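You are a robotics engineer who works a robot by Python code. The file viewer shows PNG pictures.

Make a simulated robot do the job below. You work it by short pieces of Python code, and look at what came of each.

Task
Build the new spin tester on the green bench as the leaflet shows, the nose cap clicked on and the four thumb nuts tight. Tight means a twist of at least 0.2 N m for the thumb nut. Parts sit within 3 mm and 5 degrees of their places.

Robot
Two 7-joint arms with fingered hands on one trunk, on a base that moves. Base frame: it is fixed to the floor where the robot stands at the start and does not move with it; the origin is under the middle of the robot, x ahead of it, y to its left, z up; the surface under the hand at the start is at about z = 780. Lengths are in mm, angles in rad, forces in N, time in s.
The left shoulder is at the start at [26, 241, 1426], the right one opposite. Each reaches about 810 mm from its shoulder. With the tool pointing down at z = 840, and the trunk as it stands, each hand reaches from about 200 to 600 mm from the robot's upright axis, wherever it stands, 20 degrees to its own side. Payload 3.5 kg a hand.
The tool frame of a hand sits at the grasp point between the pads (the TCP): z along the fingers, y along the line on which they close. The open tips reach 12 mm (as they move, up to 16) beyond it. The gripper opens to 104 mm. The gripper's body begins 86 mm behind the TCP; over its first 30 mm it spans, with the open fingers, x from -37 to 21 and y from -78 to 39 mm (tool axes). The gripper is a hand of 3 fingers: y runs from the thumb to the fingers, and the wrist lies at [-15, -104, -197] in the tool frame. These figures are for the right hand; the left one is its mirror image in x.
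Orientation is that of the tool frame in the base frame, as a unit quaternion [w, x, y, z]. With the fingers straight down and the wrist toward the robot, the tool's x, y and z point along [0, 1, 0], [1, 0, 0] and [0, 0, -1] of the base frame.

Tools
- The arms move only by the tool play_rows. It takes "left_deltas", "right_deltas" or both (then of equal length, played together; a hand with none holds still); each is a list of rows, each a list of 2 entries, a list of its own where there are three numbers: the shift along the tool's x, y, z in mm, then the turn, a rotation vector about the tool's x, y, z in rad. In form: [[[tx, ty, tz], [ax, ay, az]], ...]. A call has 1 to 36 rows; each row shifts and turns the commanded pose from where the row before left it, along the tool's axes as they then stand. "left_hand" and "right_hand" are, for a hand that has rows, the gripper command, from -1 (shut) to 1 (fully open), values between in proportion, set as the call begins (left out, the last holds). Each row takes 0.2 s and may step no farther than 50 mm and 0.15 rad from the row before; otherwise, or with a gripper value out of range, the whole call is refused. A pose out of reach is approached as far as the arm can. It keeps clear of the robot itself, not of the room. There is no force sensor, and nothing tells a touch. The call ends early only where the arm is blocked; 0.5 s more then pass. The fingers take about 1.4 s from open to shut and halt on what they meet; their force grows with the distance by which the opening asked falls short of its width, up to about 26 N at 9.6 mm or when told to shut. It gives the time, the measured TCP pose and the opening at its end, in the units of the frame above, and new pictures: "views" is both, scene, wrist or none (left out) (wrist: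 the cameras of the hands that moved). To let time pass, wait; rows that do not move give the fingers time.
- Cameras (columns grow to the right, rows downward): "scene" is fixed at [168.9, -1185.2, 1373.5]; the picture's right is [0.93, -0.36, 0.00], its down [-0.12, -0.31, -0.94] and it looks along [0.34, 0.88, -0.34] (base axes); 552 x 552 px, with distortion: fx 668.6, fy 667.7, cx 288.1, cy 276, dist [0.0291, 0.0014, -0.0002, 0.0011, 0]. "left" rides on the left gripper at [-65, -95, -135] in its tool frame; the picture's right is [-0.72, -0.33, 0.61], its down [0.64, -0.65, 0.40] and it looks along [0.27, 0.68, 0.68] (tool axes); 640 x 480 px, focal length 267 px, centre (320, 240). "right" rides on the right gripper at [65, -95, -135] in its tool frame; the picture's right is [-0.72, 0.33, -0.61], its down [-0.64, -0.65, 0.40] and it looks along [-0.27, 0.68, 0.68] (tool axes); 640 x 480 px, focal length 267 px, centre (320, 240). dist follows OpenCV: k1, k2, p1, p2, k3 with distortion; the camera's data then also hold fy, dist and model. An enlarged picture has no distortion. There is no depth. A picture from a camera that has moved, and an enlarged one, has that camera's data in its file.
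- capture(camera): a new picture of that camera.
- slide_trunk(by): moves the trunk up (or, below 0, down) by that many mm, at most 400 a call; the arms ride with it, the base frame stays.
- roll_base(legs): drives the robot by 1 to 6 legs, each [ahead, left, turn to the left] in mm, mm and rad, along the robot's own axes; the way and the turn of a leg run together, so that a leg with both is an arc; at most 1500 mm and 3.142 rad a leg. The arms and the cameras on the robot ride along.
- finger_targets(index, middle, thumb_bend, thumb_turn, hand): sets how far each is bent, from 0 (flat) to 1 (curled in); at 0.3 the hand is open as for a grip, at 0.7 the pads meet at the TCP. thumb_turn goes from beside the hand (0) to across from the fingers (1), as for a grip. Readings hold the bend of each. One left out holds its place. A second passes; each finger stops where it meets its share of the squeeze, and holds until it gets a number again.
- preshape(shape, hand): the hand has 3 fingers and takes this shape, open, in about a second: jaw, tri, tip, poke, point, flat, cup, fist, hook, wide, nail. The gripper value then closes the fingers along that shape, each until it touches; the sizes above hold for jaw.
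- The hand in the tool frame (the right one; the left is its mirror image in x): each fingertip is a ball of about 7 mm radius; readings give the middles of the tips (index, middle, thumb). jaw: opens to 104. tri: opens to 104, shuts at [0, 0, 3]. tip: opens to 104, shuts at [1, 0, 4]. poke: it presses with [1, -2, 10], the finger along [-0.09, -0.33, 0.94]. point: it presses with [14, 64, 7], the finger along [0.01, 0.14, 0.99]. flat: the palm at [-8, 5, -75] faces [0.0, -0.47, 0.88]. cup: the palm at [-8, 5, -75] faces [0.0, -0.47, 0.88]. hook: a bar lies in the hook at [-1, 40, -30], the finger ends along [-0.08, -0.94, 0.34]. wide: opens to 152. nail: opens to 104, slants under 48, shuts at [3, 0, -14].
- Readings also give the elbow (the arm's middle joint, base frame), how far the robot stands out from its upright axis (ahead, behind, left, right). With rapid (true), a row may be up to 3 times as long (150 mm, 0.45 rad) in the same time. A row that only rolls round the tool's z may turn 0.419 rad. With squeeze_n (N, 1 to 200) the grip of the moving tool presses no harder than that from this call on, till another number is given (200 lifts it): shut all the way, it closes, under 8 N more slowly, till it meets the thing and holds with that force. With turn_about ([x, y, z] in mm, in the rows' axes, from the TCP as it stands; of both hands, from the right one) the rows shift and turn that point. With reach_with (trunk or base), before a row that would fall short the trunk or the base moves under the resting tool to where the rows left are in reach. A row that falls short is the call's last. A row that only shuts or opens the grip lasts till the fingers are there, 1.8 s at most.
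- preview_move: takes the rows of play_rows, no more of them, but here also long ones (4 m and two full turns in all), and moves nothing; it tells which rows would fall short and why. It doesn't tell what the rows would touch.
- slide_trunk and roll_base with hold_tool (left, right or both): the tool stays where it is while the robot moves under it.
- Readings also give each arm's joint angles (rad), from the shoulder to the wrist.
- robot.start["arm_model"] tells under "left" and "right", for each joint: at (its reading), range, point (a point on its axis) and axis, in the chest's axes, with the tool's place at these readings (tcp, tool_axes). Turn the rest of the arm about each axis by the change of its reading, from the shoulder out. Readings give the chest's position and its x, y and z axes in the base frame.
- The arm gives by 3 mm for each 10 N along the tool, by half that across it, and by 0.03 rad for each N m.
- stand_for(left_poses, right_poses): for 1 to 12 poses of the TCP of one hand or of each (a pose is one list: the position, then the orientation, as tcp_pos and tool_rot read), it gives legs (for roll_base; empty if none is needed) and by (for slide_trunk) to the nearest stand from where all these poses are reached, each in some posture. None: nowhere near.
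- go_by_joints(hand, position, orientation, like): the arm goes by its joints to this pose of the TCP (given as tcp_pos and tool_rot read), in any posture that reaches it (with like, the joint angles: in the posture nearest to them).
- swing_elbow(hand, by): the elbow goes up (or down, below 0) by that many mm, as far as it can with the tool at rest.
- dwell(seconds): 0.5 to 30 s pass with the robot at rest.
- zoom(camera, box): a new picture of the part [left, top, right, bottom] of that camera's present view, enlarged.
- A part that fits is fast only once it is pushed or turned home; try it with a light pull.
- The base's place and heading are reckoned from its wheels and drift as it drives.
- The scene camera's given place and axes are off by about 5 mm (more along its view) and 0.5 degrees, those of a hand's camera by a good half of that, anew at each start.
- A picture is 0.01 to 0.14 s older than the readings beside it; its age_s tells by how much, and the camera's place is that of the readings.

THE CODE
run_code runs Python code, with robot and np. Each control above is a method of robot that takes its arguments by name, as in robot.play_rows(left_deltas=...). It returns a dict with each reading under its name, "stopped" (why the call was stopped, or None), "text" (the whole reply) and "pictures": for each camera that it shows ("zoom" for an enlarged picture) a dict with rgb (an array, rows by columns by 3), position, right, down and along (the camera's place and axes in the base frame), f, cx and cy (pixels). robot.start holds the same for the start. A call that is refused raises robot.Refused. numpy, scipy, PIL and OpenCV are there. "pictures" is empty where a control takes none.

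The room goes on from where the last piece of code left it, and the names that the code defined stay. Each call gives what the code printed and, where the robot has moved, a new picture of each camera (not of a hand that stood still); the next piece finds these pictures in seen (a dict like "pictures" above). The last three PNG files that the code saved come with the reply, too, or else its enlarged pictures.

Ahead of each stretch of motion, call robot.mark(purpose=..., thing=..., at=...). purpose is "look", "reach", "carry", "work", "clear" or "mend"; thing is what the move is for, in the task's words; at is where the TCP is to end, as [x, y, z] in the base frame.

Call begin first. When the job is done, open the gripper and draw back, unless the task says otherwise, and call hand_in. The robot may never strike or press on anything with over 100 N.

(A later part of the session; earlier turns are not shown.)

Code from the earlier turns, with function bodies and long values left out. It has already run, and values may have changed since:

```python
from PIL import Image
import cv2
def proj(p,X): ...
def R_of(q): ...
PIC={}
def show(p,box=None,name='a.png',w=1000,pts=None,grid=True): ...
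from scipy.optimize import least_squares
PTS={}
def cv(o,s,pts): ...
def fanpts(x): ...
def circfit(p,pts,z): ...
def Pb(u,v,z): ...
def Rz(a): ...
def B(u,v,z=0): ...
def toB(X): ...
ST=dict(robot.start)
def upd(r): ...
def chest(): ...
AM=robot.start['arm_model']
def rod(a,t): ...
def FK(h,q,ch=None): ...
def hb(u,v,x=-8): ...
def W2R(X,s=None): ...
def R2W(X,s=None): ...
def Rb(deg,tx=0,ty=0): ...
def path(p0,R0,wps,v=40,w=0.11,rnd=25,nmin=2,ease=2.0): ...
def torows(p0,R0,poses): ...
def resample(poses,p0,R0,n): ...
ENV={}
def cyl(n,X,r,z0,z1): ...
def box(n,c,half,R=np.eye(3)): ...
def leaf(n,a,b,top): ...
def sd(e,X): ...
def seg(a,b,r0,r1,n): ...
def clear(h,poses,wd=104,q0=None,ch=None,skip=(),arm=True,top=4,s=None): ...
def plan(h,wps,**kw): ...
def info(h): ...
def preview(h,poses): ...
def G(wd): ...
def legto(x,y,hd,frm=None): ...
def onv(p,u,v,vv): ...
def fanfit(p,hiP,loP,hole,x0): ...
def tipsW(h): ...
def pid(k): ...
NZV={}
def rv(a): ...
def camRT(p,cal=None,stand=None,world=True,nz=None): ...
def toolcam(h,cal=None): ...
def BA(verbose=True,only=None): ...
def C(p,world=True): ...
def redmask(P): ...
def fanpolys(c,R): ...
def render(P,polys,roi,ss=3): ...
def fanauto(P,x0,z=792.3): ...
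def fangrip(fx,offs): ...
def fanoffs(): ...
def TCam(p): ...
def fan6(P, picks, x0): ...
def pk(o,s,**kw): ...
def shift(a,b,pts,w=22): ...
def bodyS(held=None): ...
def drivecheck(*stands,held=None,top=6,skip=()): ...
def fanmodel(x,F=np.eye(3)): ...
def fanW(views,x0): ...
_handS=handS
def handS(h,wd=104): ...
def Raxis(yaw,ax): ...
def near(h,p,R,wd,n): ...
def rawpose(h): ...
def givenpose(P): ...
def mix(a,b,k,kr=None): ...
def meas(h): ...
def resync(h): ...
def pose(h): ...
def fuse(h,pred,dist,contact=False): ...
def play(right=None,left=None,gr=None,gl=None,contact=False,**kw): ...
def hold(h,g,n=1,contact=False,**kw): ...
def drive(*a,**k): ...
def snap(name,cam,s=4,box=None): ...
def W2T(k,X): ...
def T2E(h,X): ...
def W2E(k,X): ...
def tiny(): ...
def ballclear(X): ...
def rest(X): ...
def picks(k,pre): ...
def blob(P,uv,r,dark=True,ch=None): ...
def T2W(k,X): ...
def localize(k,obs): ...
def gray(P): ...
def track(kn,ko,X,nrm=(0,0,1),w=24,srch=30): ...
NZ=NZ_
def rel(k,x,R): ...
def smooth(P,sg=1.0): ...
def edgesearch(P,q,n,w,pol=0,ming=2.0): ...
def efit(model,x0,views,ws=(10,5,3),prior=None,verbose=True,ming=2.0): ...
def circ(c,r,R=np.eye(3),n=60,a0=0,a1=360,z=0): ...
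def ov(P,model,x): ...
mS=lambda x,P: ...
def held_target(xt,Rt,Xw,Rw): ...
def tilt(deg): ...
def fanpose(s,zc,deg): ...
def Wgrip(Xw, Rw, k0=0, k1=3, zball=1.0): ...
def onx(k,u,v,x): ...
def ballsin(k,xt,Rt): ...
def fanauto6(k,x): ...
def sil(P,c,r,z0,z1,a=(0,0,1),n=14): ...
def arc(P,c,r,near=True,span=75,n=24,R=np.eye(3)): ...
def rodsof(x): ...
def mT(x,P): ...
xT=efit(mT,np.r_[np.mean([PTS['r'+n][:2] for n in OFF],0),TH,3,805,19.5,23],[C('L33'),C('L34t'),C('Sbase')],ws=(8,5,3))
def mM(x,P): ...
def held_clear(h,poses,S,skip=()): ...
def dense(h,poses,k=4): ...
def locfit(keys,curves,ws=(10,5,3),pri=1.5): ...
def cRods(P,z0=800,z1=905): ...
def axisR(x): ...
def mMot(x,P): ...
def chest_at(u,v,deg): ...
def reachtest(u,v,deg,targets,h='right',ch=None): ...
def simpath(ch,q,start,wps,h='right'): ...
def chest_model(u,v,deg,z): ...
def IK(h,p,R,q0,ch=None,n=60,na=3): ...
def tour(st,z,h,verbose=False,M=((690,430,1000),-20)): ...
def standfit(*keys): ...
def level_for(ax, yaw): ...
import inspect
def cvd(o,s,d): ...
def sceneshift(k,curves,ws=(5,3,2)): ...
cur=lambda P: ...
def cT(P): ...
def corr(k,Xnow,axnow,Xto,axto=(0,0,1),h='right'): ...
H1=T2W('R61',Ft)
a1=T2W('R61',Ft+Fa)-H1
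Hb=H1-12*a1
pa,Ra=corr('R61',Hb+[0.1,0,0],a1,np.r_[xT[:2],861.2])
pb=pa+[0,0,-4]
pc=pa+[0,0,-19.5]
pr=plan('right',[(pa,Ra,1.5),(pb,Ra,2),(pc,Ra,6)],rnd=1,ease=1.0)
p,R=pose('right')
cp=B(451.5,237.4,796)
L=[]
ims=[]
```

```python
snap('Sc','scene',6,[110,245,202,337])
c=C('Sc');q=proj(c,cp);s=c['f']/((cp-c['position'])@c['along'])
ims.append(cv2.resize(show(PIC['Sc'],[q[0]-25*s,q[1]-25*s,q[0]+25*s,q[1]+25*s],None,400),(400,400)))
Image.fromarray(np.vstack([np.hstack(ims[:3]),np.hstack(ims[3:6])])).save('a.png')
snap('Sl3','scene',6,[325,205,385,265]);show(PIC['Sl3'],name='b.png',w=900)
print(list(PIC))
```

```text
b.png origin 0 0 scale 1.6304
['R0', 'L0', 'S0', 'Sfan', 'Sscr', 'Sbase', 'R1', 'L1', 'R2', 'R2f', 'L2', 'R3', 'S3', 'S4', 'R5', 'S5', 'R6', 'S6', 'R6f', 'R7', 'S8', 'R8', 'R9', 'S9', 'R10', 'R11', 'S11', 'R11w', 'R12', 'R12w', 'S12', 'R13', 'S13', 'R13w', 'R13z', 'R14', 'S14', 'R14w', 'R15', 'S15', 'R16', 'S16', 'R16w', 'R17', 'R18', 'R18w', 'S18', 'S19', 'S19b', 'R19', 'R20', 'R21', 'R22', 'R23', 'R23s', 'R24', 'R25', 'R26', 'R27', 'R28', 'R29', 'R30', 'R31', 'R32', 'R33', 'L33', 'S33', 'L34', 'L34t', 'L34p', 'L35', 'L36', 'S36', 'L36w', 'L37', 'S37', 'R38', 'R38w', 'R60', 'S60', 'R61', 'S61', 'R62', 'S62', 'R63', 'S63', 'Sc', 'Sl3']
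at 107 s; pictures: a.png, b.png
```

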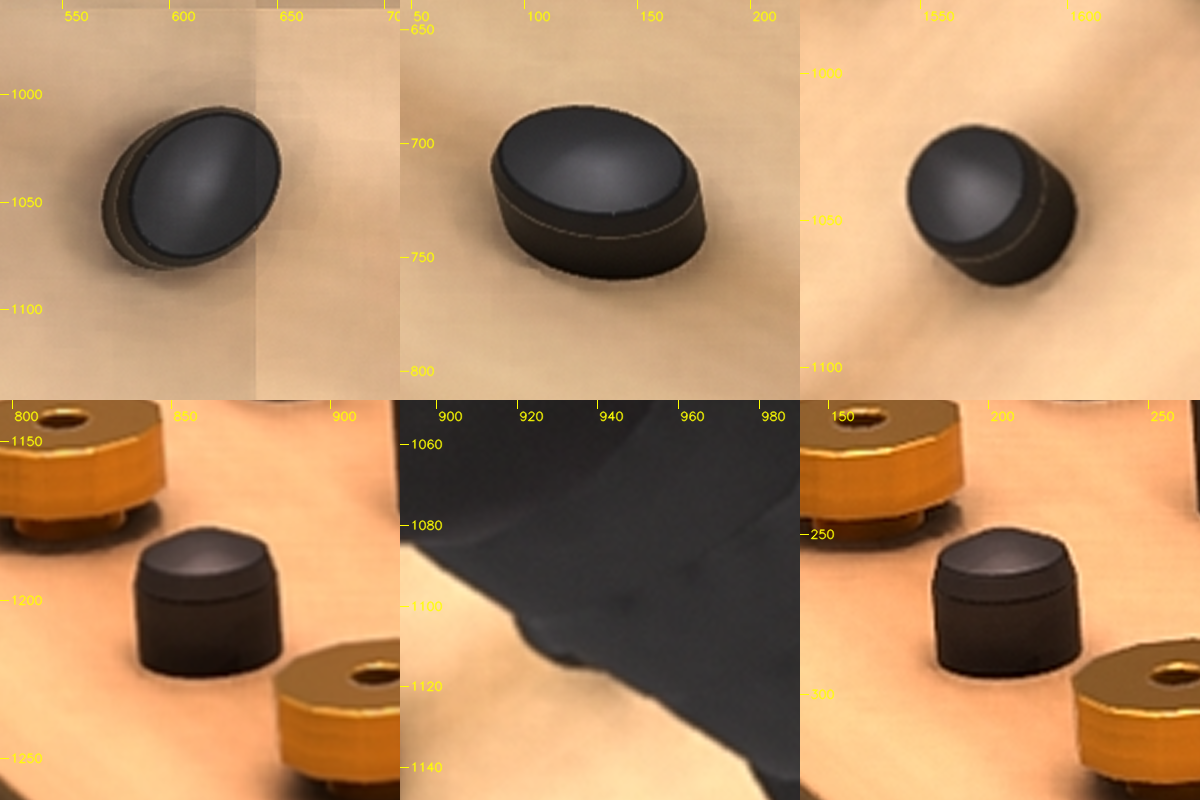

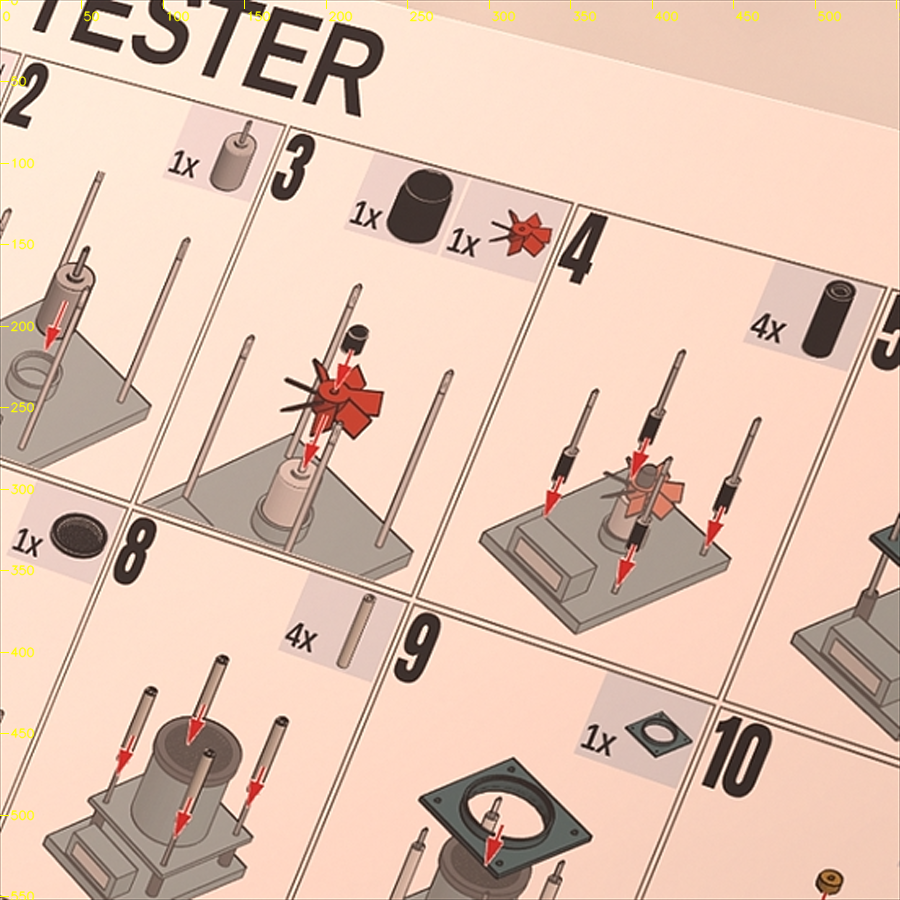

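```python
def mCap(x,P):
    c=np.r_[x[:2],x[2]];r,h1,r2,h2=x[3:7]
    return sil(P,c,r,1.5,h1-1,n=8)+[arc(P,c,r,span=70),arc(P,c+[0,0,h2],r2,span=80),arc(P,c+[0,0,h1],r,span=60)]
x0=np.r_[B(451.5,237.4,786.6),9,10,8,13]
V=[C(k) for k in ('R33','R0','L0','S0')]
xC=efit(mCap,x0,V,ws=(6,4,2.5));print(toB(xC[:3]))
ims=[]
for k,P in zip(('R33','R0','L0','S0'),V):
    q=proj(P,cp);s=P['f']/((cp-P['position'])@P['along'])
    ims.append(cv2.resize(show(PIC[k],[q[0]-20*s,q[1]-20*s,q[0]+20*s,q[1]+20*s],None,500,pts=ov(P,mCap,xC)+[proj(P,xC[:3]+[0,0,16])]),(500,500)))
Image.fromarray(np.vstack([np.hstack(ims[:2]),np.hstack(ims[2:])])).save('a.png')
for yaw in (0,-15,-30,-45,-60):
    R=Rb(yaw);pg=W2R(np.r_[xC[:2],799.5])-R@[-2.6,0,0]
    print(yaw,end=' ');clear('right',[(pg+[0,0,100],R),(pg,R)],44,skip=('cap','table'))
print(robot.start['arm_model']['right'])
```

```text
fit [390.19 331.44 788.22   8.81   0.12   8.8   10.52] inliers 245 of 352 rms 0.52
[452.96 238.59 788.22]
0 right clear: [('b3', 2, 'finger', 1), ('b2', 8, 'finger', 1), ('nutC', 32, 'finger', 1), ('nutB', 34, 'finger', 1)] ('ikerr 0.0', 'q', [1.79, 2.35, -2.5, 1.52, -0.54, 0.26, 1.74], 'elbow', [188.0, 317.0, 1206.0])
-15 right clear: [('b3', -5, 'finger', 1), ('b2', 18, 'finger', 1), ('nutB', 26, 'finger', 1), ('nutC', 33, 'finger', 1)] ('ikerr 0.0', 'q', [1.7, 2.31, -2.54, 1.64, -0.54, -0.03, 2.0], 'elbow', [196.0, 313.0, 1223.0])
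-30 right clear: [('b3', -2, 'finger', 1), ('nutB', 18, 'finger', 1), ('nutC', 25, 'finger', 1), ('b2', 28, 'finger', 1)] ('ikerr 0.0', 'q', [1.75, 2.36, -2.53, 1.74, 0.1, -0.28, 1.51], 'elbow', [183.0, 318.0, 1213.0])
-45 right clear: [('b3', -4, 'finger', 1), ('nutB', 10, 'finger', 1), ('nutC', 17, 'finger', 1), ('b4', 30, 'finger', 1)] ('ikerr 0.1', 'q', [0.97, 1.83, -2.37, 1.81, -0.44, -0.67, 2.94], 'elbow', [342.0, 304.0, 1275.0])
-60 right clear: [('nutB', 3, 'finger', 1), ('b3', 4, 'finger', 1), ('nutC', 10, 'finger', 1), ('feathers', 22, 'arm', 0)] ('ikerr 98.9', 'q', [-0.74, 1.66, -0.54, 1.48, 0.96, -0.48, 2.0], 'elbow', [421.0, 330.0, 1245.0])
{'at': [0.33371, -0.08221, -1.09537, 1.79786, -0.33214, -1.70641, 1.02049], 'range': [[-1.15192, 2.96706], [-0.40143, 2.56563], [-2.56563, 2.56563], [0.03491, 2.51327], [-2.86234, 2.86234], [-2.00713, 2.00713], [-3.00197, 3.00197]], 'point': [[20.0, -173.5, 0.0], [20.0, -240.5, 0.0], [49.5, -233.1, -85.2], [130.2, -190.3, -277.7], [170.9, -107.0, -264.8], [232.3, 53.0, -184.3], [266.2, 53.0, -227.6]], 'axis': [[0.0, -1.0, 0.0], [-0.9448, 0.0, -0.3275], [0.3264, 0.0822, -0.9417], [0.8524, -0.4562, 0.2556], [0.3246, 0.8449, 0.4253], [0.6721, -0.5224, 0.5248], [0.6155, 0.0001, -0.7881]], 'slides': [False, False, False, False, False, False, False], 'tcp': [340.2, 68.1, -379.7], 'tool_axes': [[-0.0006, 1.0, -0.0003], [0.9999, 0.0006, 0.0173], [0.0173, -0.0003, -0.9999]], 'A': array([[ 0.  , -1.  ,  0.  ],
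       [-0.94,  0.  , -0.33],
       [ 0.33,  0.08, -0.94],
       [ 0.85, -0.46,  0.26],
       [ 0.32,  0.84,  0.43],
       [ 0.67, -0.52,  0.52],
       [ 0.62,  0.  , -0.79]]), 'P': array([[  20. , -173.5,    0. ],
       [  20. , -240.5,    0. ],
       [  49.5, -233.1,  -85.2],
       [ 130.2, -190.3, -277.7],
       [ 170.9, -107. , -264.8],
       [ 232.3,   53. , -184.3],
       [ 266.2,   53. , -227.6]]), 'lo': array([-1.15, -0.4 , -2.57,  0.03, -2.86, -2.01, -3.  ]), 'hi': array([2.97, 2.57, 2.57, 2.51, 2.86, 2.01, 3.  ])}
at 107 s; pictures: a.png
```

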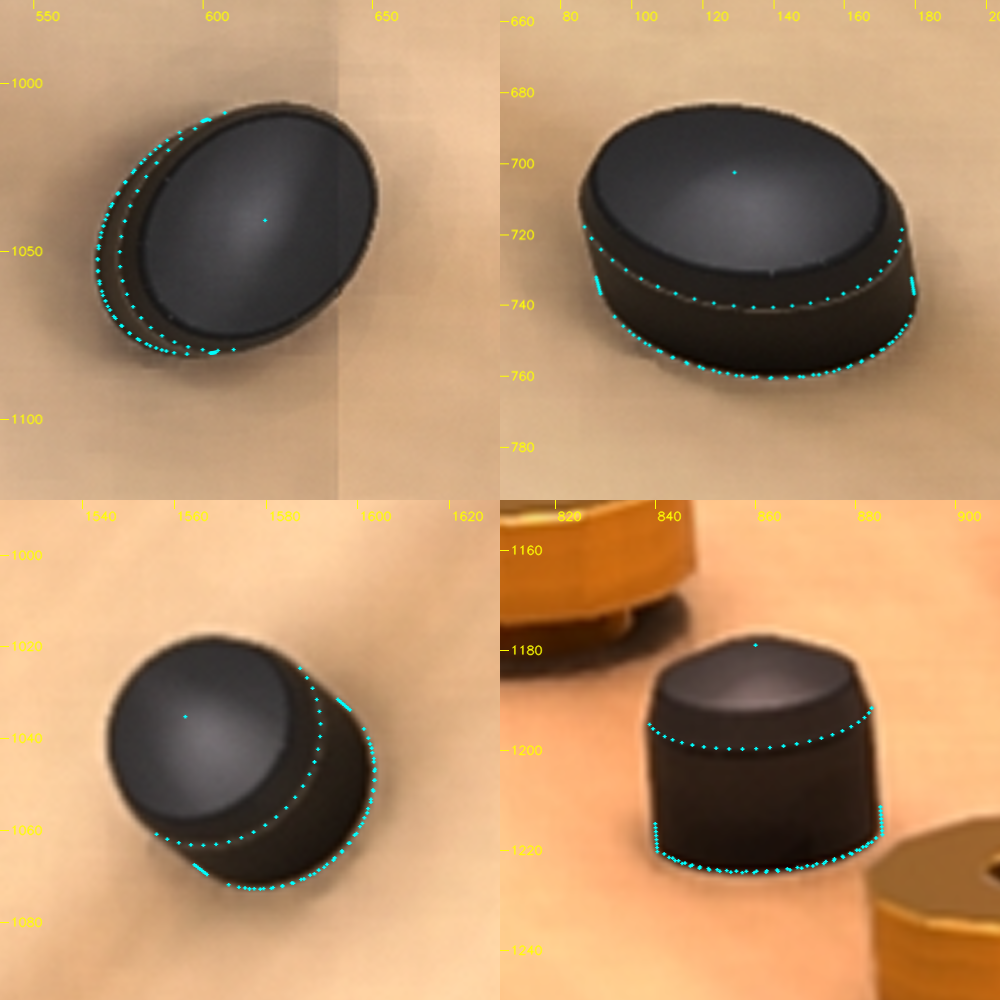

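```python
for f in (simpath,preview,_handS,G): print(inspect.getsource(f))
ENV['cap']=('c',toB(xC[:3])[:2],9,787,804)
ENV['fan']=('c',toB(np.r_[xT[:2],0])[:2],42.5,837,850)
def BE(u,v,z): return W2R(B(u,v,z))
p,R=pose('right')
for yaw in (5,-30,-50,-60,-70,-85):
    Rg=Rb(yaw);pg=W2R(np.r_[xC[:2],798])-Rg@[-2.6,0,0]
    pr=plan('right',[(p+[0,0,40],R,20),(np.r_[p[:2],985],Rb(8)),(BE(690,470,1010),Rb(-10+yaw/3)),(pg+[0,0,120],Rg),(pg,Rg)],v=45)
    print(yaw,len(pr),end=' ');q=clear('right',pr[8:],32,skip=('cap','table'))
    preview(right=pr)
```

```text
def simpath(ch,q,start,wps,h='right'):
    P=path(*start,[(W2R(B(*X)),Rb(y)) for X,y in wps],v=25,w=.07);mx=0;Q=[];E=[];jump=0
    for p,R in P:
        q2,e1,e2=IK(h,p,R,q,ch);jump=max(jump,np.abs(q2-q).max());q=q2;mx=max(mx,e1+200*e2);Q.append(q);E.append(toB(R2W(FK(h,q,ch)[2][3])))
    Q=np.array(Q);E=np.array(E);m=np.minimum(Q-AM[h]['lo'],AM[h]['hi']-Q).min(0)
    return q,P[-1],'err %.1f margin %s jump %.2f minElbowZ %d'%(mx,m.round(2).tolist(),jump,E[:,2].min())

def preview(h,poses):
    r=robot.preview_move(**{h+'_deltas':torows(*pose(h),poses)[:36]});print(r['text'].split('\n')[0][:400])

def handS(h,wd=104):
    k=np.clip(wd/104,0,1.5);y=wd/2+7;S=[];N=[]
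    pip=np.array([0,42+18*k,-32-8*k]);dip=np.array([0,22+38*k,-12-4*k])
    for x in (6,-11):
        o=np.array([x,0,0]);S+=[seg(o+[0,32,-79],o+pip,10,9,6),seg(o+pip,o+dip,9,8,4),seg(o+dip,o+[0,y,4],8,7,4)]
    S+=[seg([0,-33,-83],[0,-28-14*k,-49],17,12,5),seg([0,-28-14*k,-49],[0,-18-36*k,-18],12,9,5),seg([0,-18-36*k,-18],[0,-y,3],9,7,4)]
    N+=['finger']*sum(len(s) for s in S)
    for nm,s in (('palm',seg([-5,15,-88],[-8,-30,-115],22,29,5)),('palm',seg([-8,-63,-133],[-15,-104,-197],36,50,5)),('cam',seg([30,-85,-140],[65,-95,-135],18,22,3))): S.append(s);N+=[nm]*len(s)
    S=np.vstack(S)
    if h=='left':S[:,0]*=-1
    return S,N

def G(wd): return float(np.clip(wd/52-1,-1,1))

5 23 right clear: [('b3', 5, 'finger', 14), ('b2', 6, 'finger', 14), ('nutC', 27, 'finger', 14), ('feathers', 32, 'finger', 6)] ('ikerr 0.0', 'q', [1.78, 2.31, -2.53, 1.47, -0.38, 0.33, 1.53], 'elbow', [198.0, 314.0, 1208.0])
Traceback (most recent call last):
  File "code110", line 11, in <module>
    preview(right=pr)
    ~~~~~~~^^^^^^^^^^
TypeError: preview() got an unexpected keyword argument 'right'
at 107 s; pictures: none, as the robot has not moved
```

```python
for yaw in (5,-30,-50,-60,-70,-85):
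    Rg=Rb(yaw);pg=W2R(np.r_[xC[:2],798])-Rg@[-2.6,0,0]
    pr=plan('right',[(p+[0,0,40],R,20),(np.r_[p[:2],985],Rb(8)),(BE(690,470,1010),Rb(-10+yaw/3)),(pg+[0,0,120],Rg),(pg,Rg)],v=45)
    print(yaw,len(pr),end=' ');q=clear('right',pr[3:],32,skip=('cap','table','fan','shaft','motor'))
    preview('right',pr)
print(ST['right_joint angles'],ST['chest position'] if 'chest position' in ST else list(ST))
```

```text
5 23 right clear: [('b3', 5, 'finger', 19), ('b2', 6, 'finger', 19), ('nutC', 27, 'finger', 19), ('feathers', 32, 'finger', 11)] ('ikerr 0.0', 'q', [1.78, 2.31, -2.53, 1.47, -0.37, 0.33, 1.53], 'elbow', [198.0, 314.0, 1208.0])
every row is in reach
-30 23 right clear: [('b3', 0, 'finger', 19), ('nutB', 18, 'finger', 19), ('nutC', 25, 'finger', 19), ('b2', 27, 'finger', 18)] ('ikerr 0.0', 'q', [1.73, 2.34, -2.54, 1.73, 0.02, -0.28, 1.62], 'elbow', [188.0, 316.0, 1216.0])
every row is in reach
-50 23 right clear: [('b3', -1, 'finger', 19), ('nutB', 8, 'finger', 19), ('nutC', 16, 'finger', 19), ('b4', 30, 'finger', 19)] ('ikerr 0.0', 'q', [1.15, 1.87, -2.47, 1.83, -0.29, -0.67, 2.79], 'elbow', [324.0, 300.0, 1270.0])
every row is in reach
-60 23 right clear: [('b3', 4, 'finger', 19), ('nutB', 5, 'finger', 19), ('nutC', 12, 'finger', 19), ('feathers', 30, 'finger', 11)] ('ikerr 0.1', 'q', [1.04, 1.82, -2.36, 1.85, -0.09, -0.74, 2.83], 'elbow', [342.0, 303.0, 1271.0])
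every row is in reach
-70 24 right clear: [('nutB', 2, 'finger', 20), ('nutC', 9, 'finger', 20), ('b3', 11, 'finger', 20), ('b4', 30, 'finger', 20)] ('ikerr 0.1', 'q', [0.99, 1.8, -2.27, 1.87, 0.12, -0.8, 2.83], 'elbow', [351.0, 305.0, 1269.0])
every row is in reach
-85 24 right clear: [('nutB', 3, 'finger', 20), ('nutC', 7, 'finger', 20), ('b3', 20, 'finger', 19), ('feathers', 28, 'finger', 12)] ('ikerr 0.1', 'q', [0.89, 1.76, -2.13, 1.86, 0.41, -0.87, 2.85], 'elbow', [366.0, 309.0, 1266.0])
every row is in reach
[0.661, 0.672, -0.672, 1.344, 0.286, -0.92, 0.745] [3.8, 824.4, 1256.4]
at 107 s; pictures: scene
```

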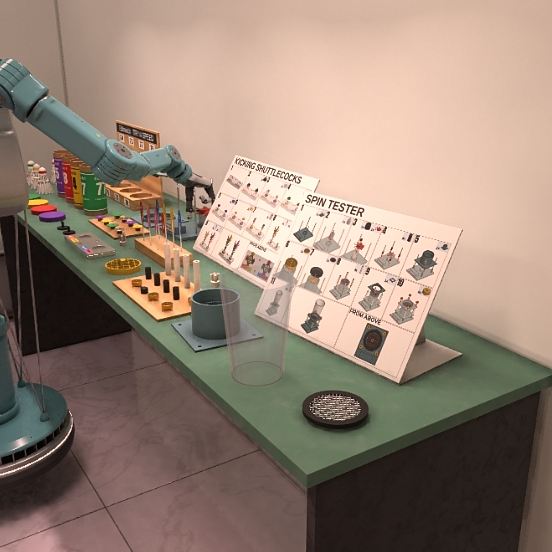

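```python
def jp(h,poses,q0=None,ch=None,every=2):
    q=np.array(ST[h+'_joint angles'] if q0 is None else q0);Q=[q];E=[]
    for p_,R_ in poses:
        q,e1,e2=IK(h,p_,R_,q,ch);Q.append(q);E.append(e1+200*e2)
    Q=np.array(Q);m=np.minimum(Q-AM[h]['lo'],AM[h]['hi']-Q).min(0)
    print('err %.1f'%max(E),'margin',m.round(2),'maxstep',np.abs(np.diff(Q,axis=0)).max(0).round(2),'travel',np.abs(np.diff(Q,axis=0)).sum().round(1));return Q
for yaw in (5,-60,-85):
    Rg=Rb(yaw);pg=W2R(np.r_[xC[:2],798])-Rg@[-2.6,0,0]
    pr=plan('right',[(p+[0,0,40],R,20),(np.r_[p[:2],985],Rb(8)),(BE(690,470,1010),Rb(-10+yaw/3)),(pg+[0,0,120],Rg),(pg,Rg)],v=45)
    Q=jp('right',pr);print(Q[::3].round(2))
print(ST['text'][:1500])
```

```text
err 0.0 margin [1.19 0.23 0.03 0.33 1.93 0.64 1.38] maxstep [0.34 0.41 0.3  0.15 0.43 0.32 0.33] travel 14.9
[[ 0.66  0.67 -0.67  1.34  0.29 -0.92  0.74]
 [ 0.7   0.72 -0.65  1.45  0.34 -1.03  0.73]
 [ 0.84  0.84 -0.56  1.59  0.66 -1.35  0.63]
 [ 0.4   1.29 -0.31  1.96  0.82 -1.26  0.91]
 [ 0.27  2.07 -0.79  2.16  0.79 -0.54  1.53]
 [ 0.69  2.2  -1.5   2.15  0.32 -0.2   1.62]
 [ 1.07  2.32 -1.99  1.92  0.07  0.17  1.47]
 [ 1.49  2.25 -2.4   1.59  0.08  0.3   1.23]]
err 0.1 margin [1.11 0.38 0.21 0.21 1.96 0.53 0.18] maxstep [0.31 0.54 0.29 0.15 0.15 0.39 0.46] travel 13.5
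[[ 0.66  0.67 -0.67  1.34  0.29 -0.92  0.74]
 [ 0.7   0.72 -0.65  1.45  0.34 -1.03  0.73]
 [ 0.84  0.83 -0.56  1.59  0.63 -1.37  0.68]
 [ 0.48  1.18 -0.35  1.97  0.69 -1.47  1.1 ]
 [ 0.17  1.97 -0.57  2.2   0.86 -0.99  1.85]
 [ 0.36  2.15 -1.15  2.31  0.54 -0.81  2.23]
 [ 0.53  2.19 -1.65  2.23  0.2  -0.69  2.53]
 [ 0.92  1.98 -2.16  1.98 -0.01 -0.72  2.67]]
err 0.2 margin [1.13 0.42 0.43 0.22 1.94 0.45 0.15] maxstep [0.33 0.33 0.28 0.12 0.14 0.25 0.31] travel 12.8
[[ 0.66  0.67 -0.67  1.34  0.29 -0.92  0.74]
 [ 0.7   0.72 -0.65  1.45  0.35 -1.03  0.73]
 [ 0.85  0.82 -0.57  1.59  0.62 -1.38  0.69]
 [ 0.58  1.08 -0.41  1.92  0.62 -1.53  1.07]
 [-0.02  1.63 -0.1   2.12  0.85 -1.37  1.66]
 [ 0.19  2.07 -0.79  2.27  0.82 -1.03  2.24]
 [ 0.3   2.14 -1.26  2.27  0.64 -0.9   2.58]
 [ 0.59  2.03 -1.74  2.09  0.53 -0.85  2.71]
 [ 0.9   1.76 -2.13  1.86  0.41 -0.87  2.85]]
clock: 106.8
left_tcp_pos: [152.3, 1290.2, 1114.7]
left_tool_rot: [0.001, 0.446, 0.895, 0.0]
left_width: 58.1
left_shape: jaw
left_bend: [0.48, 0.48, 0.48, 1.0]
left_fingertips: [[-5.3, 36.1, 3.9], [11.2, 35.7, 4.7], [-0.4, -37.4, 3.2]]
left_joint angles: [0.831, 1.157, -0.37, 2.374, 1.072, -1.719, 0.918]
left_elbow: [-168.0, 1322.1, 1176.0]
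right_tcp_pos: [683.0, 829.4, 842.1]
right_tool_rot: [0.069, 0.568, 0.819, 0.036]
right_width: 92.4
right_shape: tip
right_bend: [0.33, 0.93, 0.35, 0.98]
right_fingertips: [[-0.5, 55.6, 3.2], [-9.1, -4.5, -47.2], [0.5, -56.3, 2.9]]
right_joint angles: [0.661, 0.672, -0.672, 1.344, 0.286, -0.92, 0.745]
right_elbow: [376.7, 575.4, 1060.2]
right joints allow a turn about the tool's z of: [1.571, -1.396]
trunk travel left (down, up): [-350.0, 404.0]
robot x, y, heading: [-24.2, 805.7, 0.58]
stands out: [665.0, 240.0, 588.0, 489.0]
chest position: [3.8, 824.4, 1256.4]
chest axes: [[0.8315, 0.5481, -0.0903], [-0.5504, 0.8349, 0.0], [0.0754, 0.0497, 0.9959]]
at 107 s; pictures: none, as the robot has not moved
```

```python
Rg=Rb(-62);pg=W2R(np.r_[xC[:2],798])-Rg@[-2.6,0,0]
pr=plan('right',[(p+[0,0,40],R,20),(np.r_[p[:2],990],Rb(5)),(BE(705,430,1010),Rb(-28)),(BE(540,270,950),Rb(-52)),(pg+[0,0,95],Rg)],v=42)
Q=jp('right',pr);clear('right',pr[2:],100,skip=('cap','table','fan','shaft','motor'));clear('right',pr[:4],96)
preview('right',pr)
robot.mark(purpose='reach',thing='nose cap',at=[float(a) for a in pg])
r=play(right=pr)
r=upd(robot.preshape(shape='jaw',hand='right'))
snap('R64','right',4);show(PIC['R64'],name='a.png',w=1300,pts=[proj(C('R64'),c) for c in mCap(xC,C('R64'))]+[proj(C('R64'),np.array([PTS[k] for k in ('b1','b2','b3','b4','w1','w2','w3','w4','nutA','nutB','nutC','nutD')]))])
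```

```text
err 0.0 margin [0.99 0.38 0.62 0.35 1.94 0.56 0.41] maxstep [0.34 0.61 0.29 0.12 0.12 0.54 0.54] travel 12.0
right clear: [('leafK', 11, 'finger', 7), ('rodBL', 25, 'finger', 0), ('w3', 38, 'finger', 17), ('feathers', 39, 'finger', 13)] ('ikerr 0.0', 'q', [0.75, 2.12, -1.95, 2.1, 0.12, -0.69, 2.59], 'elbow', [300.0, 315.0, 1355.0])
right clear: [('fan', -1, 'finger', 0), ('motor', 24, 'finger', 0), ('rodBL', 25, 'finger', 0), ('display', 25, 'finger', 0)] ('ikerr 0.0', 'q', [0.77, 0.74, -0.63, 1.49, 0.45, -1.15, 0.69], 'elbow', [508.0, 484.0, 1087.0])
every row is in reach
right meas-cmd [-0.4  0.7  0.2] [ 0.31  0.16 -0.14]
right t 111.9 tcp [391.85 316.12 893.12] benchW [455.  240.5 893.1] yaw/tilt [-62.11   0.27   0.06] w 92.4 q [0.799, 2.131, -1.969, 2.1, 0.145, -0.688, 2.545] elbowB [ 292.  313. 1353.] tips [[-0.2, 55.2, 3.7], [-9.1, -4.5, -47.2], [0.5, -56.3, 2.9]]
a.png origin 0 0 scale 0.5078
at 113 s; pictures: scene, right, a.png
```

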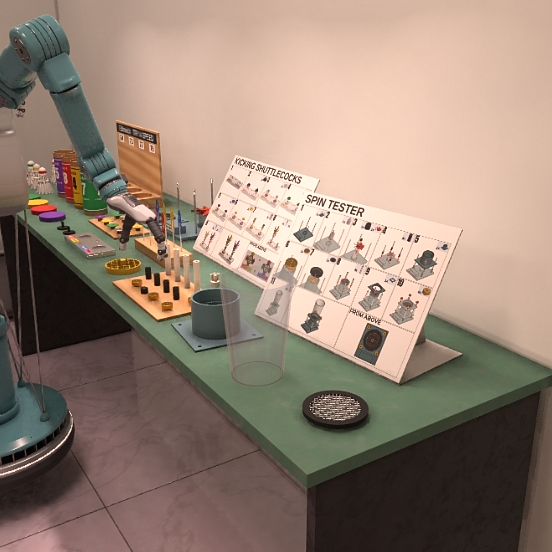

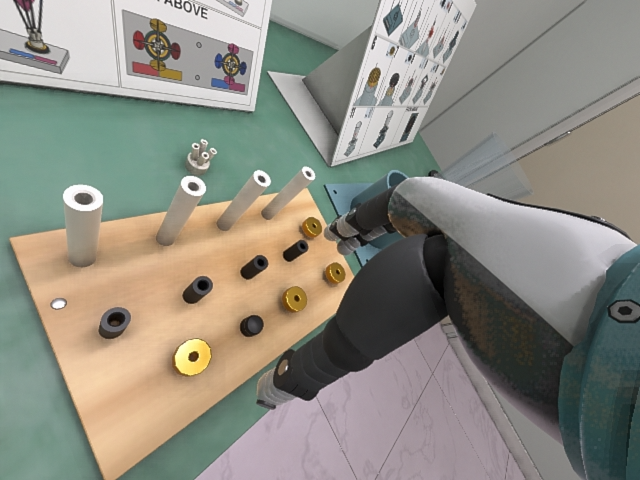

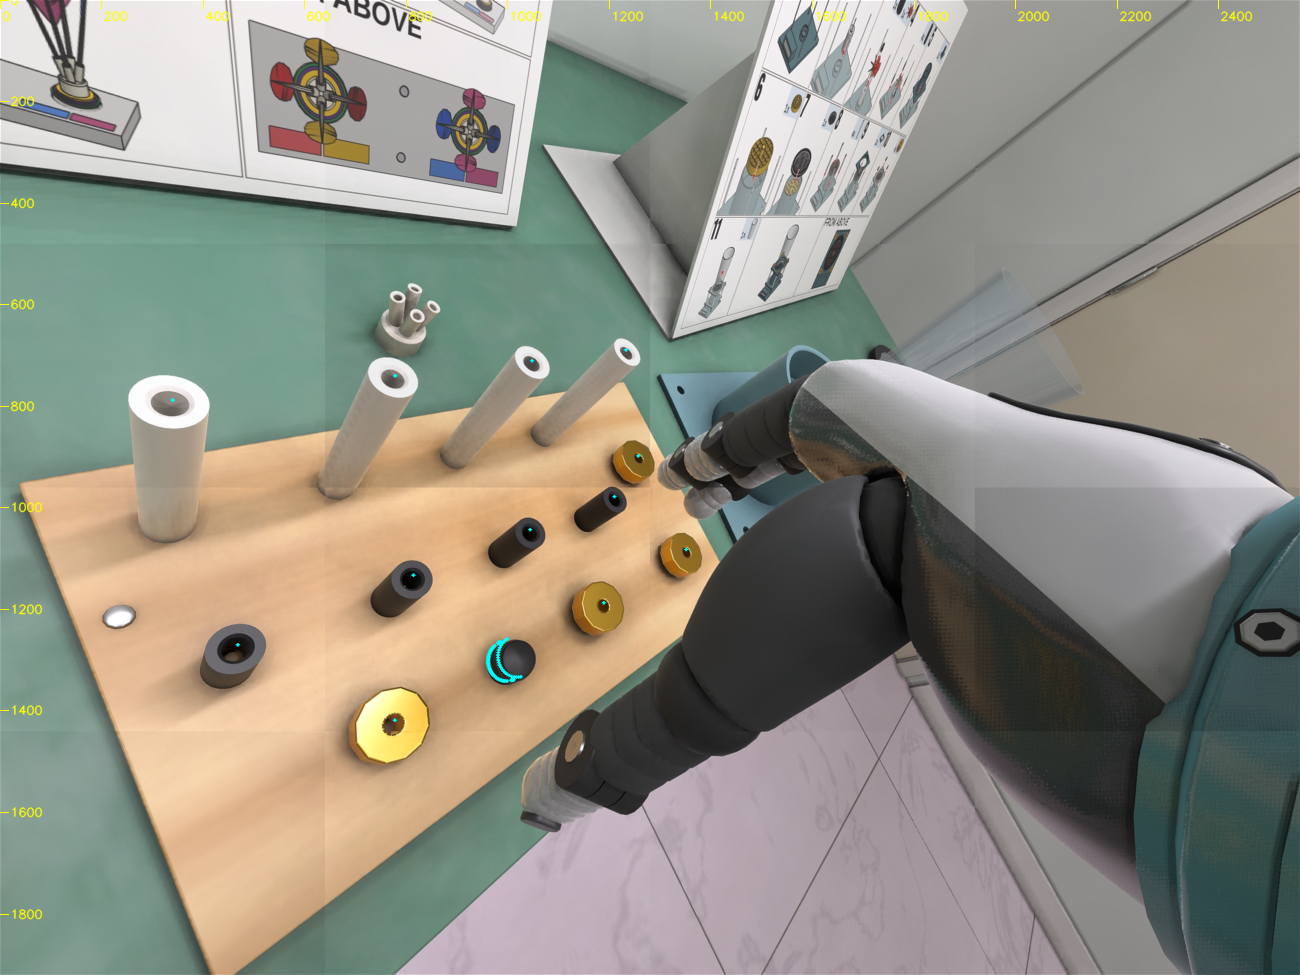

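```python
GONE=set()
def cBoard(P):
    out=[]
    for k in ('b1','b2','b3','b4','w1','w2','w3','w4'):
        if k in GONE:continue
        c=PTS[k];out+=sil(P,np.r_[c[:2],0],6.95,791,c[2]-2,n=8)+[arc(P,c,6.9,near=False,n=10),arc(P,np.r_[c[:2],787.7],6.9,span=60,n=8)]
    return out
locfit(['R64'],cBoard,ws=(10,6,3))
P=C('R64')
def mCap2(x,P):
    c=np.r_[x[:2],788.0]
    return sil(P,c,8.85,1.5,9,n=6)+[arc(P,c,8.85,span=70),arc(P,c+[0,0,10.6],8.85,span=60),arc(P,c+[0,0,14.2],7.9,near=False,span=60)]
xc=efit(mCap2,xC[:2],[P],ws=(5,3,2));print(xC[:2])
show(PIC['R64'],[200,650,1450,1550],name='a.png',w=1400,pts=[proj(P,c) for c in cBoard(P)+mCap2(xc,P)])
snap('S64','scene',6,[165,180,257,272])
a=PIC['S64']['rgb'];b=PIC['S63']['rgb']
Image.fromarray(np.hstack([a,cv2.absdiff(a,b)])).save('b.png')
print(ST['right_fingertips'],ST['right_width'])
```

```text
R64 nz [-0.06  0.22 -3.95] [-0.43 -0.61  0.05] inl 115 / 159
fit [391.17 331.99] inliers 55 of 84 rms 0.32
[390.19 331.44]
a.png origin 200 650 scale 1.12
[[6.7, 56.3, 3.7], [-11.0, 54.8, 4.5], [0.6, -58.9, 1.4]] 95.5
at 113 s; pictures: a.png, b.png
```

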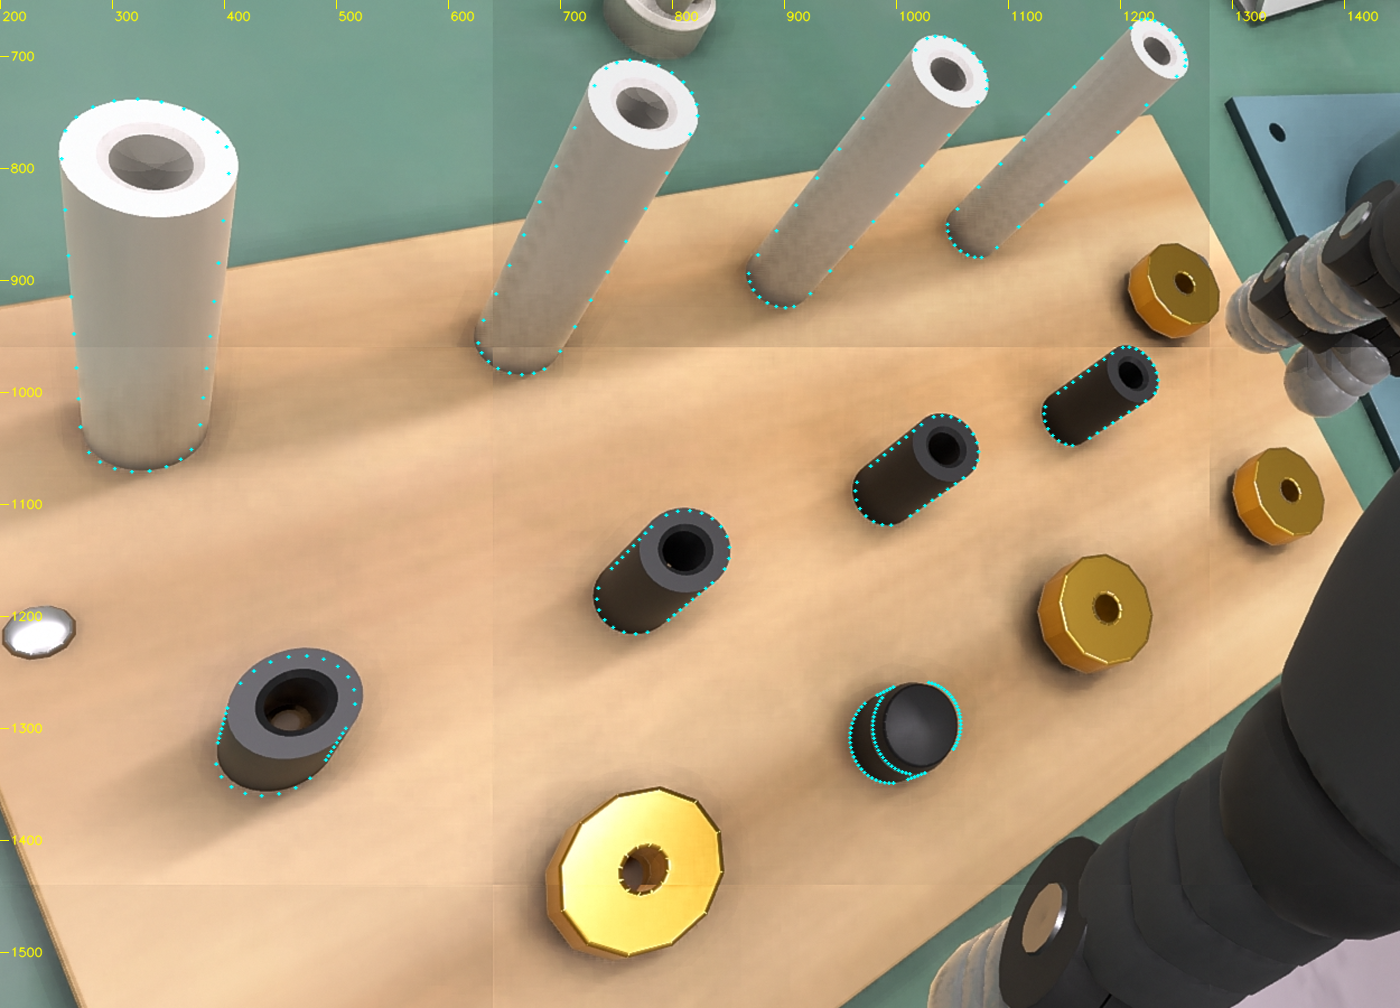

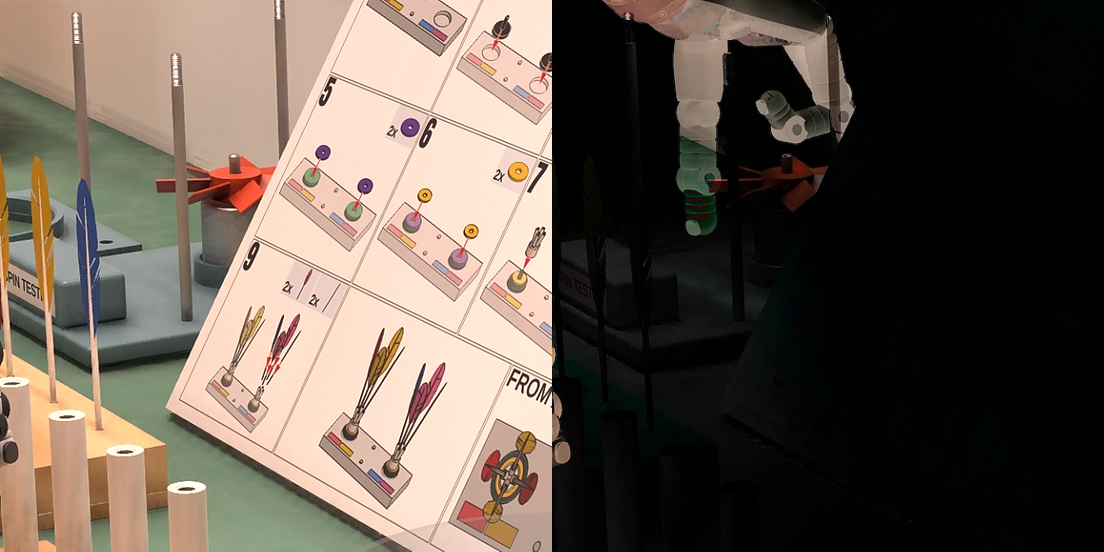

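```python
xC[:2]=xc
pg=W2E('R64',np.r_[xc,798])-Rg@[-2.6,0,0];print(pg,W2R(np.r_[xc,798])-Rg@[-2.6,0,0])
ph=np.r_[pg[:2],828]
pr=plan('right',[(ph,Rg)],v=14);print(len(pr))
r=play(right=pr,gr=G(32),squeeze_n=12)
snap('R65','right',4);snap('S65','scene',6,[110,235,202,327])
P=C('R65')
show(PIC['R65'],[300,500,1900,1700],name='a.png',w=1400,pts=[proj(P,c) for c in cBoard(P)+mCap2(xc,P)])
S=C('S65');tips=np.array([T2W('R65',t) for t in ST['right_fingertips']])
show(PIC['S65'],[80,130,380,430],name='b.png',w=1000,pts=[proj(S,c) for c in cBoard(S)+mCap2(xc,S)]+[proj(S,tips)])
```

```text
[390.77 317.6  800.97] [393.17 316.1  798.  ]
7
right meas-cmd [-0.5 -0.7  0.6] [-0.33 -0.16 -0.03]
right t 114.9 tcp [390.5  317.21 828.31] benchW [453.9 241.8 828.3] yaw/tilt [-62.02  -0.22  -0.06] w 32.0 q [0.934, 1.918, -2.199, 1.953, -0.003, -0.759, 2.733] elbowB [ 327.  306. 1297.] tips [[6.5, 21.7, 4.1], [-10.1, 23.8, 3.6], [0.0, -22.2, 3.1]]
a.png origin 300 500 scale 0.875
b.png origin 80 130 scale 3.3333
at 115 s; pictures: scene, right, a.png, b.png
```

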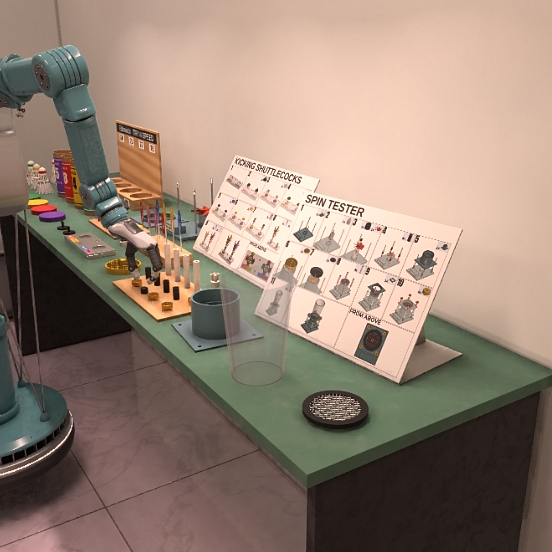

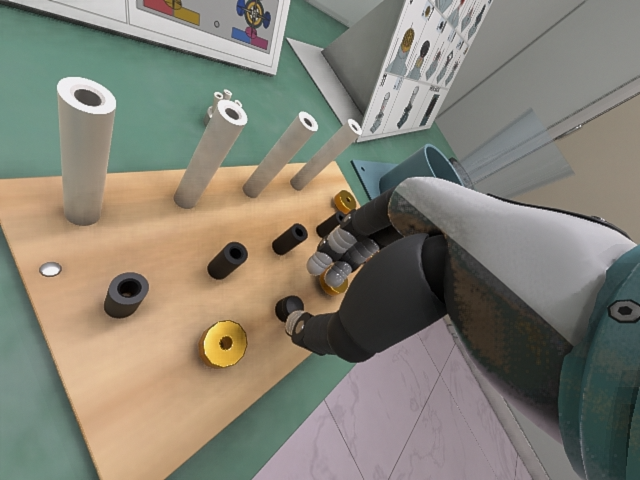

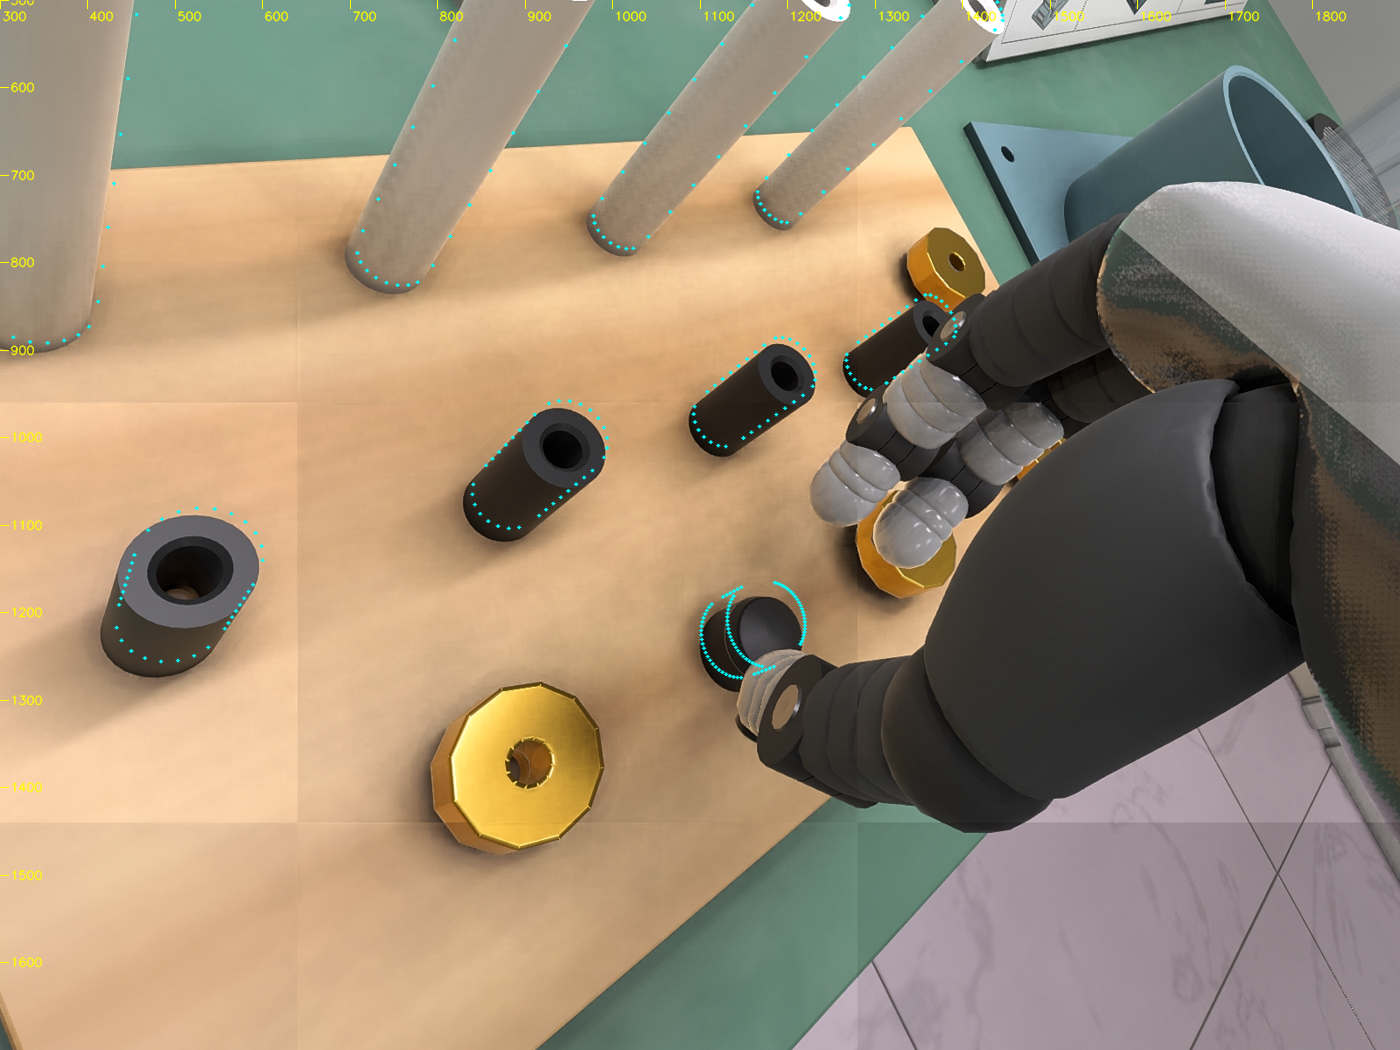

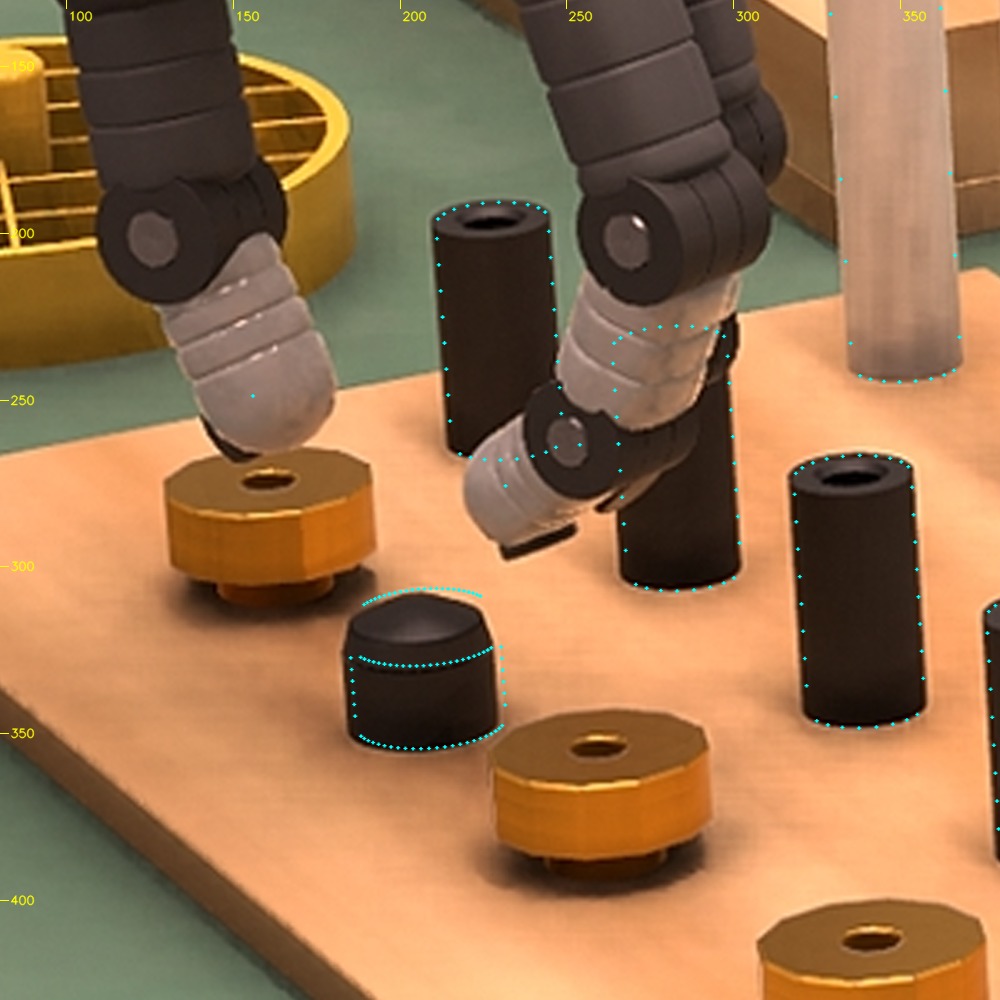

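```python
print(NZ)
def jfit(model,x0,keys,prior,ws=(8,4,2.5),pri=1.0,free=None):
    """joint edge fit of scene parameters and wrist-picture poses"""
    x0=np.array(x0,float);n=len(x0);wk=[k for k in keys if PIC[k]['cam']!='scene' and (free is None or k in free)]
    z=np.concatenate([x0]+[NZV.get(pid(k),np.zeros(6)) for k in wk])
    def cams(z):
        V=[]
        for k in keys:
            if k in wk:
                i=wk.index(k);R,t=camRT(PIC[k],nz=z[n+6*i:n+6*i+6]);q=dict(PIC[k]);q.update(position=t,right=R[:,0],down=R[:,1],along=R[:,2]);V.append(q)
            else:V.append(C(k))
        return V
    for w in ws:
        T=[]
        for P in cams(z):
            cs=model(z[:n],P);q=[proj(P,c) for c in cs];nn=[]
            for a in q:
                t=np.gradient(a,axis=0);m=np.c_[t[:,1],-t[:,0]];nn.append(m/(np.linalg.norm(m,axis=1)[:,None]+1e-9))
            q=np.vstack(q);nn=np.vstack(nn);d,ok=edgesearch(P,q,nn,w,0,2.0);ok&=((np.vstack(cs)-P['position'])@P['along']>20)
            T.append((q+d[:,None]*nn,nn,ok))
        def f(z):
            r=[(((proj(P,np.vstack(model(z[:n],P)))-t)*m).sum(1))[ok] for P,(t,m,ok) in zip(cams(z),T)]
            return np.concatenate(r+[(z[:n]-x0)/np.array(prior),z[n:]/np.tile(NZ*pri/2,len(wk))])
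        s=least_squares(f,z,loss='cauchy',f_scale=max(.6,w/4),x_scale='jac',max_nfev=15);z=s.x
    for i,k in enumerate(wk):NZV[pid(k)]=z[n+6*i:n+6*i+6];print(k,z[n+6*i:n+6*i+3].round(2),np.degrees(z[n+6*i+3:n+6*i+6]).round(2))
    r=s.fun[:-len(z)];print('inl',(np.abs(r)<1).sum(),len(r));return z[:n]
SP=['b1','b2','b3','b4','w1','w2','w3','w4']
def mBoard(x,P):
    out=[];zb,hb,hw,r=x[-4:]
    for i,k in enumerate(SP):
        c=np.r_[x[2*i:2*i+2],zb];h=hb if k[0]=='b' else hw
        out+=sil(P,c,r,2,h-2,n=8)+[arc(P,c+[0,0,h],r,near=False,n=10),arc(P,c,r,span=60,n=8)]
    c=np.r_[x[16:18],zb]
    return out+sil(P,c,8.85,1.5,9,n=6)+[arc(P,c,8.85,span=70,n=12),arc(P,c+[0,0,10.8],8.85,span=60,n=12)]
NZV[pid('R65')]=NZV[pid('R64')].copy()
x0=np.r_[np.concatenate([PTS[k][:2] for k in SP]),xc,787.7,30,84,6.95]
xB=jfit(mBoard,x0,['R64','R65','S65','R33','R0','L0'],[2]*18+[2,1,1,.3],ws=(14,8,4,2.5))
print((xB-x0).round(2),xB[-4:])
P=C('R65');show(PIC['R65'],[200,250,1600,1500],name='a.png',w=1400,pts=[proj(P,c) for c in mBoard(xB,P)])
print(W2T('R65',np.r_[xB[16:18],xB[-4]]),W2E('R65',np.r_[xB[16:18],xB[-4]]),W2R(np.r_[xB[16:18],xB[-4]]))
```

```text
[0.6 0.6 0.6 0.  0.  0. ]
R64 [ 1.    0.01 -0.64] [-0.17  0.01  0.21]
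R65 [ 1.18 -0.43 -0.47] [-0.35 -0.07  0.16]
R33 [-0.71  1.05 -0.06] [-0.13 -0.16 -0.1 ]
R0 [-0.14  1.05 -0.45] [-0.06 -0.01  0.03]
L0 [-0.71 -0.13  0.  ] [-0.04  0.01  0.  ]
inl 1530 1564
[-0.11  0.09 -0.34  0.39 -0.17  0.09 -0.08 -0.04 -0.05  0.42 -0.01  0.82  0.12  0.55 -0.    0.31 -1.   -0.41  0.15 -0.2   0.09  0.48] [787.85  29.8   84.09   7.43]
a.png origin 200 250 scale 1.0
[-2.6  -0.15 40.7 ] [388.5  315.49 787.6 ] [390.19 314.02 787.85]
at 115 s; pictures: a.png
```

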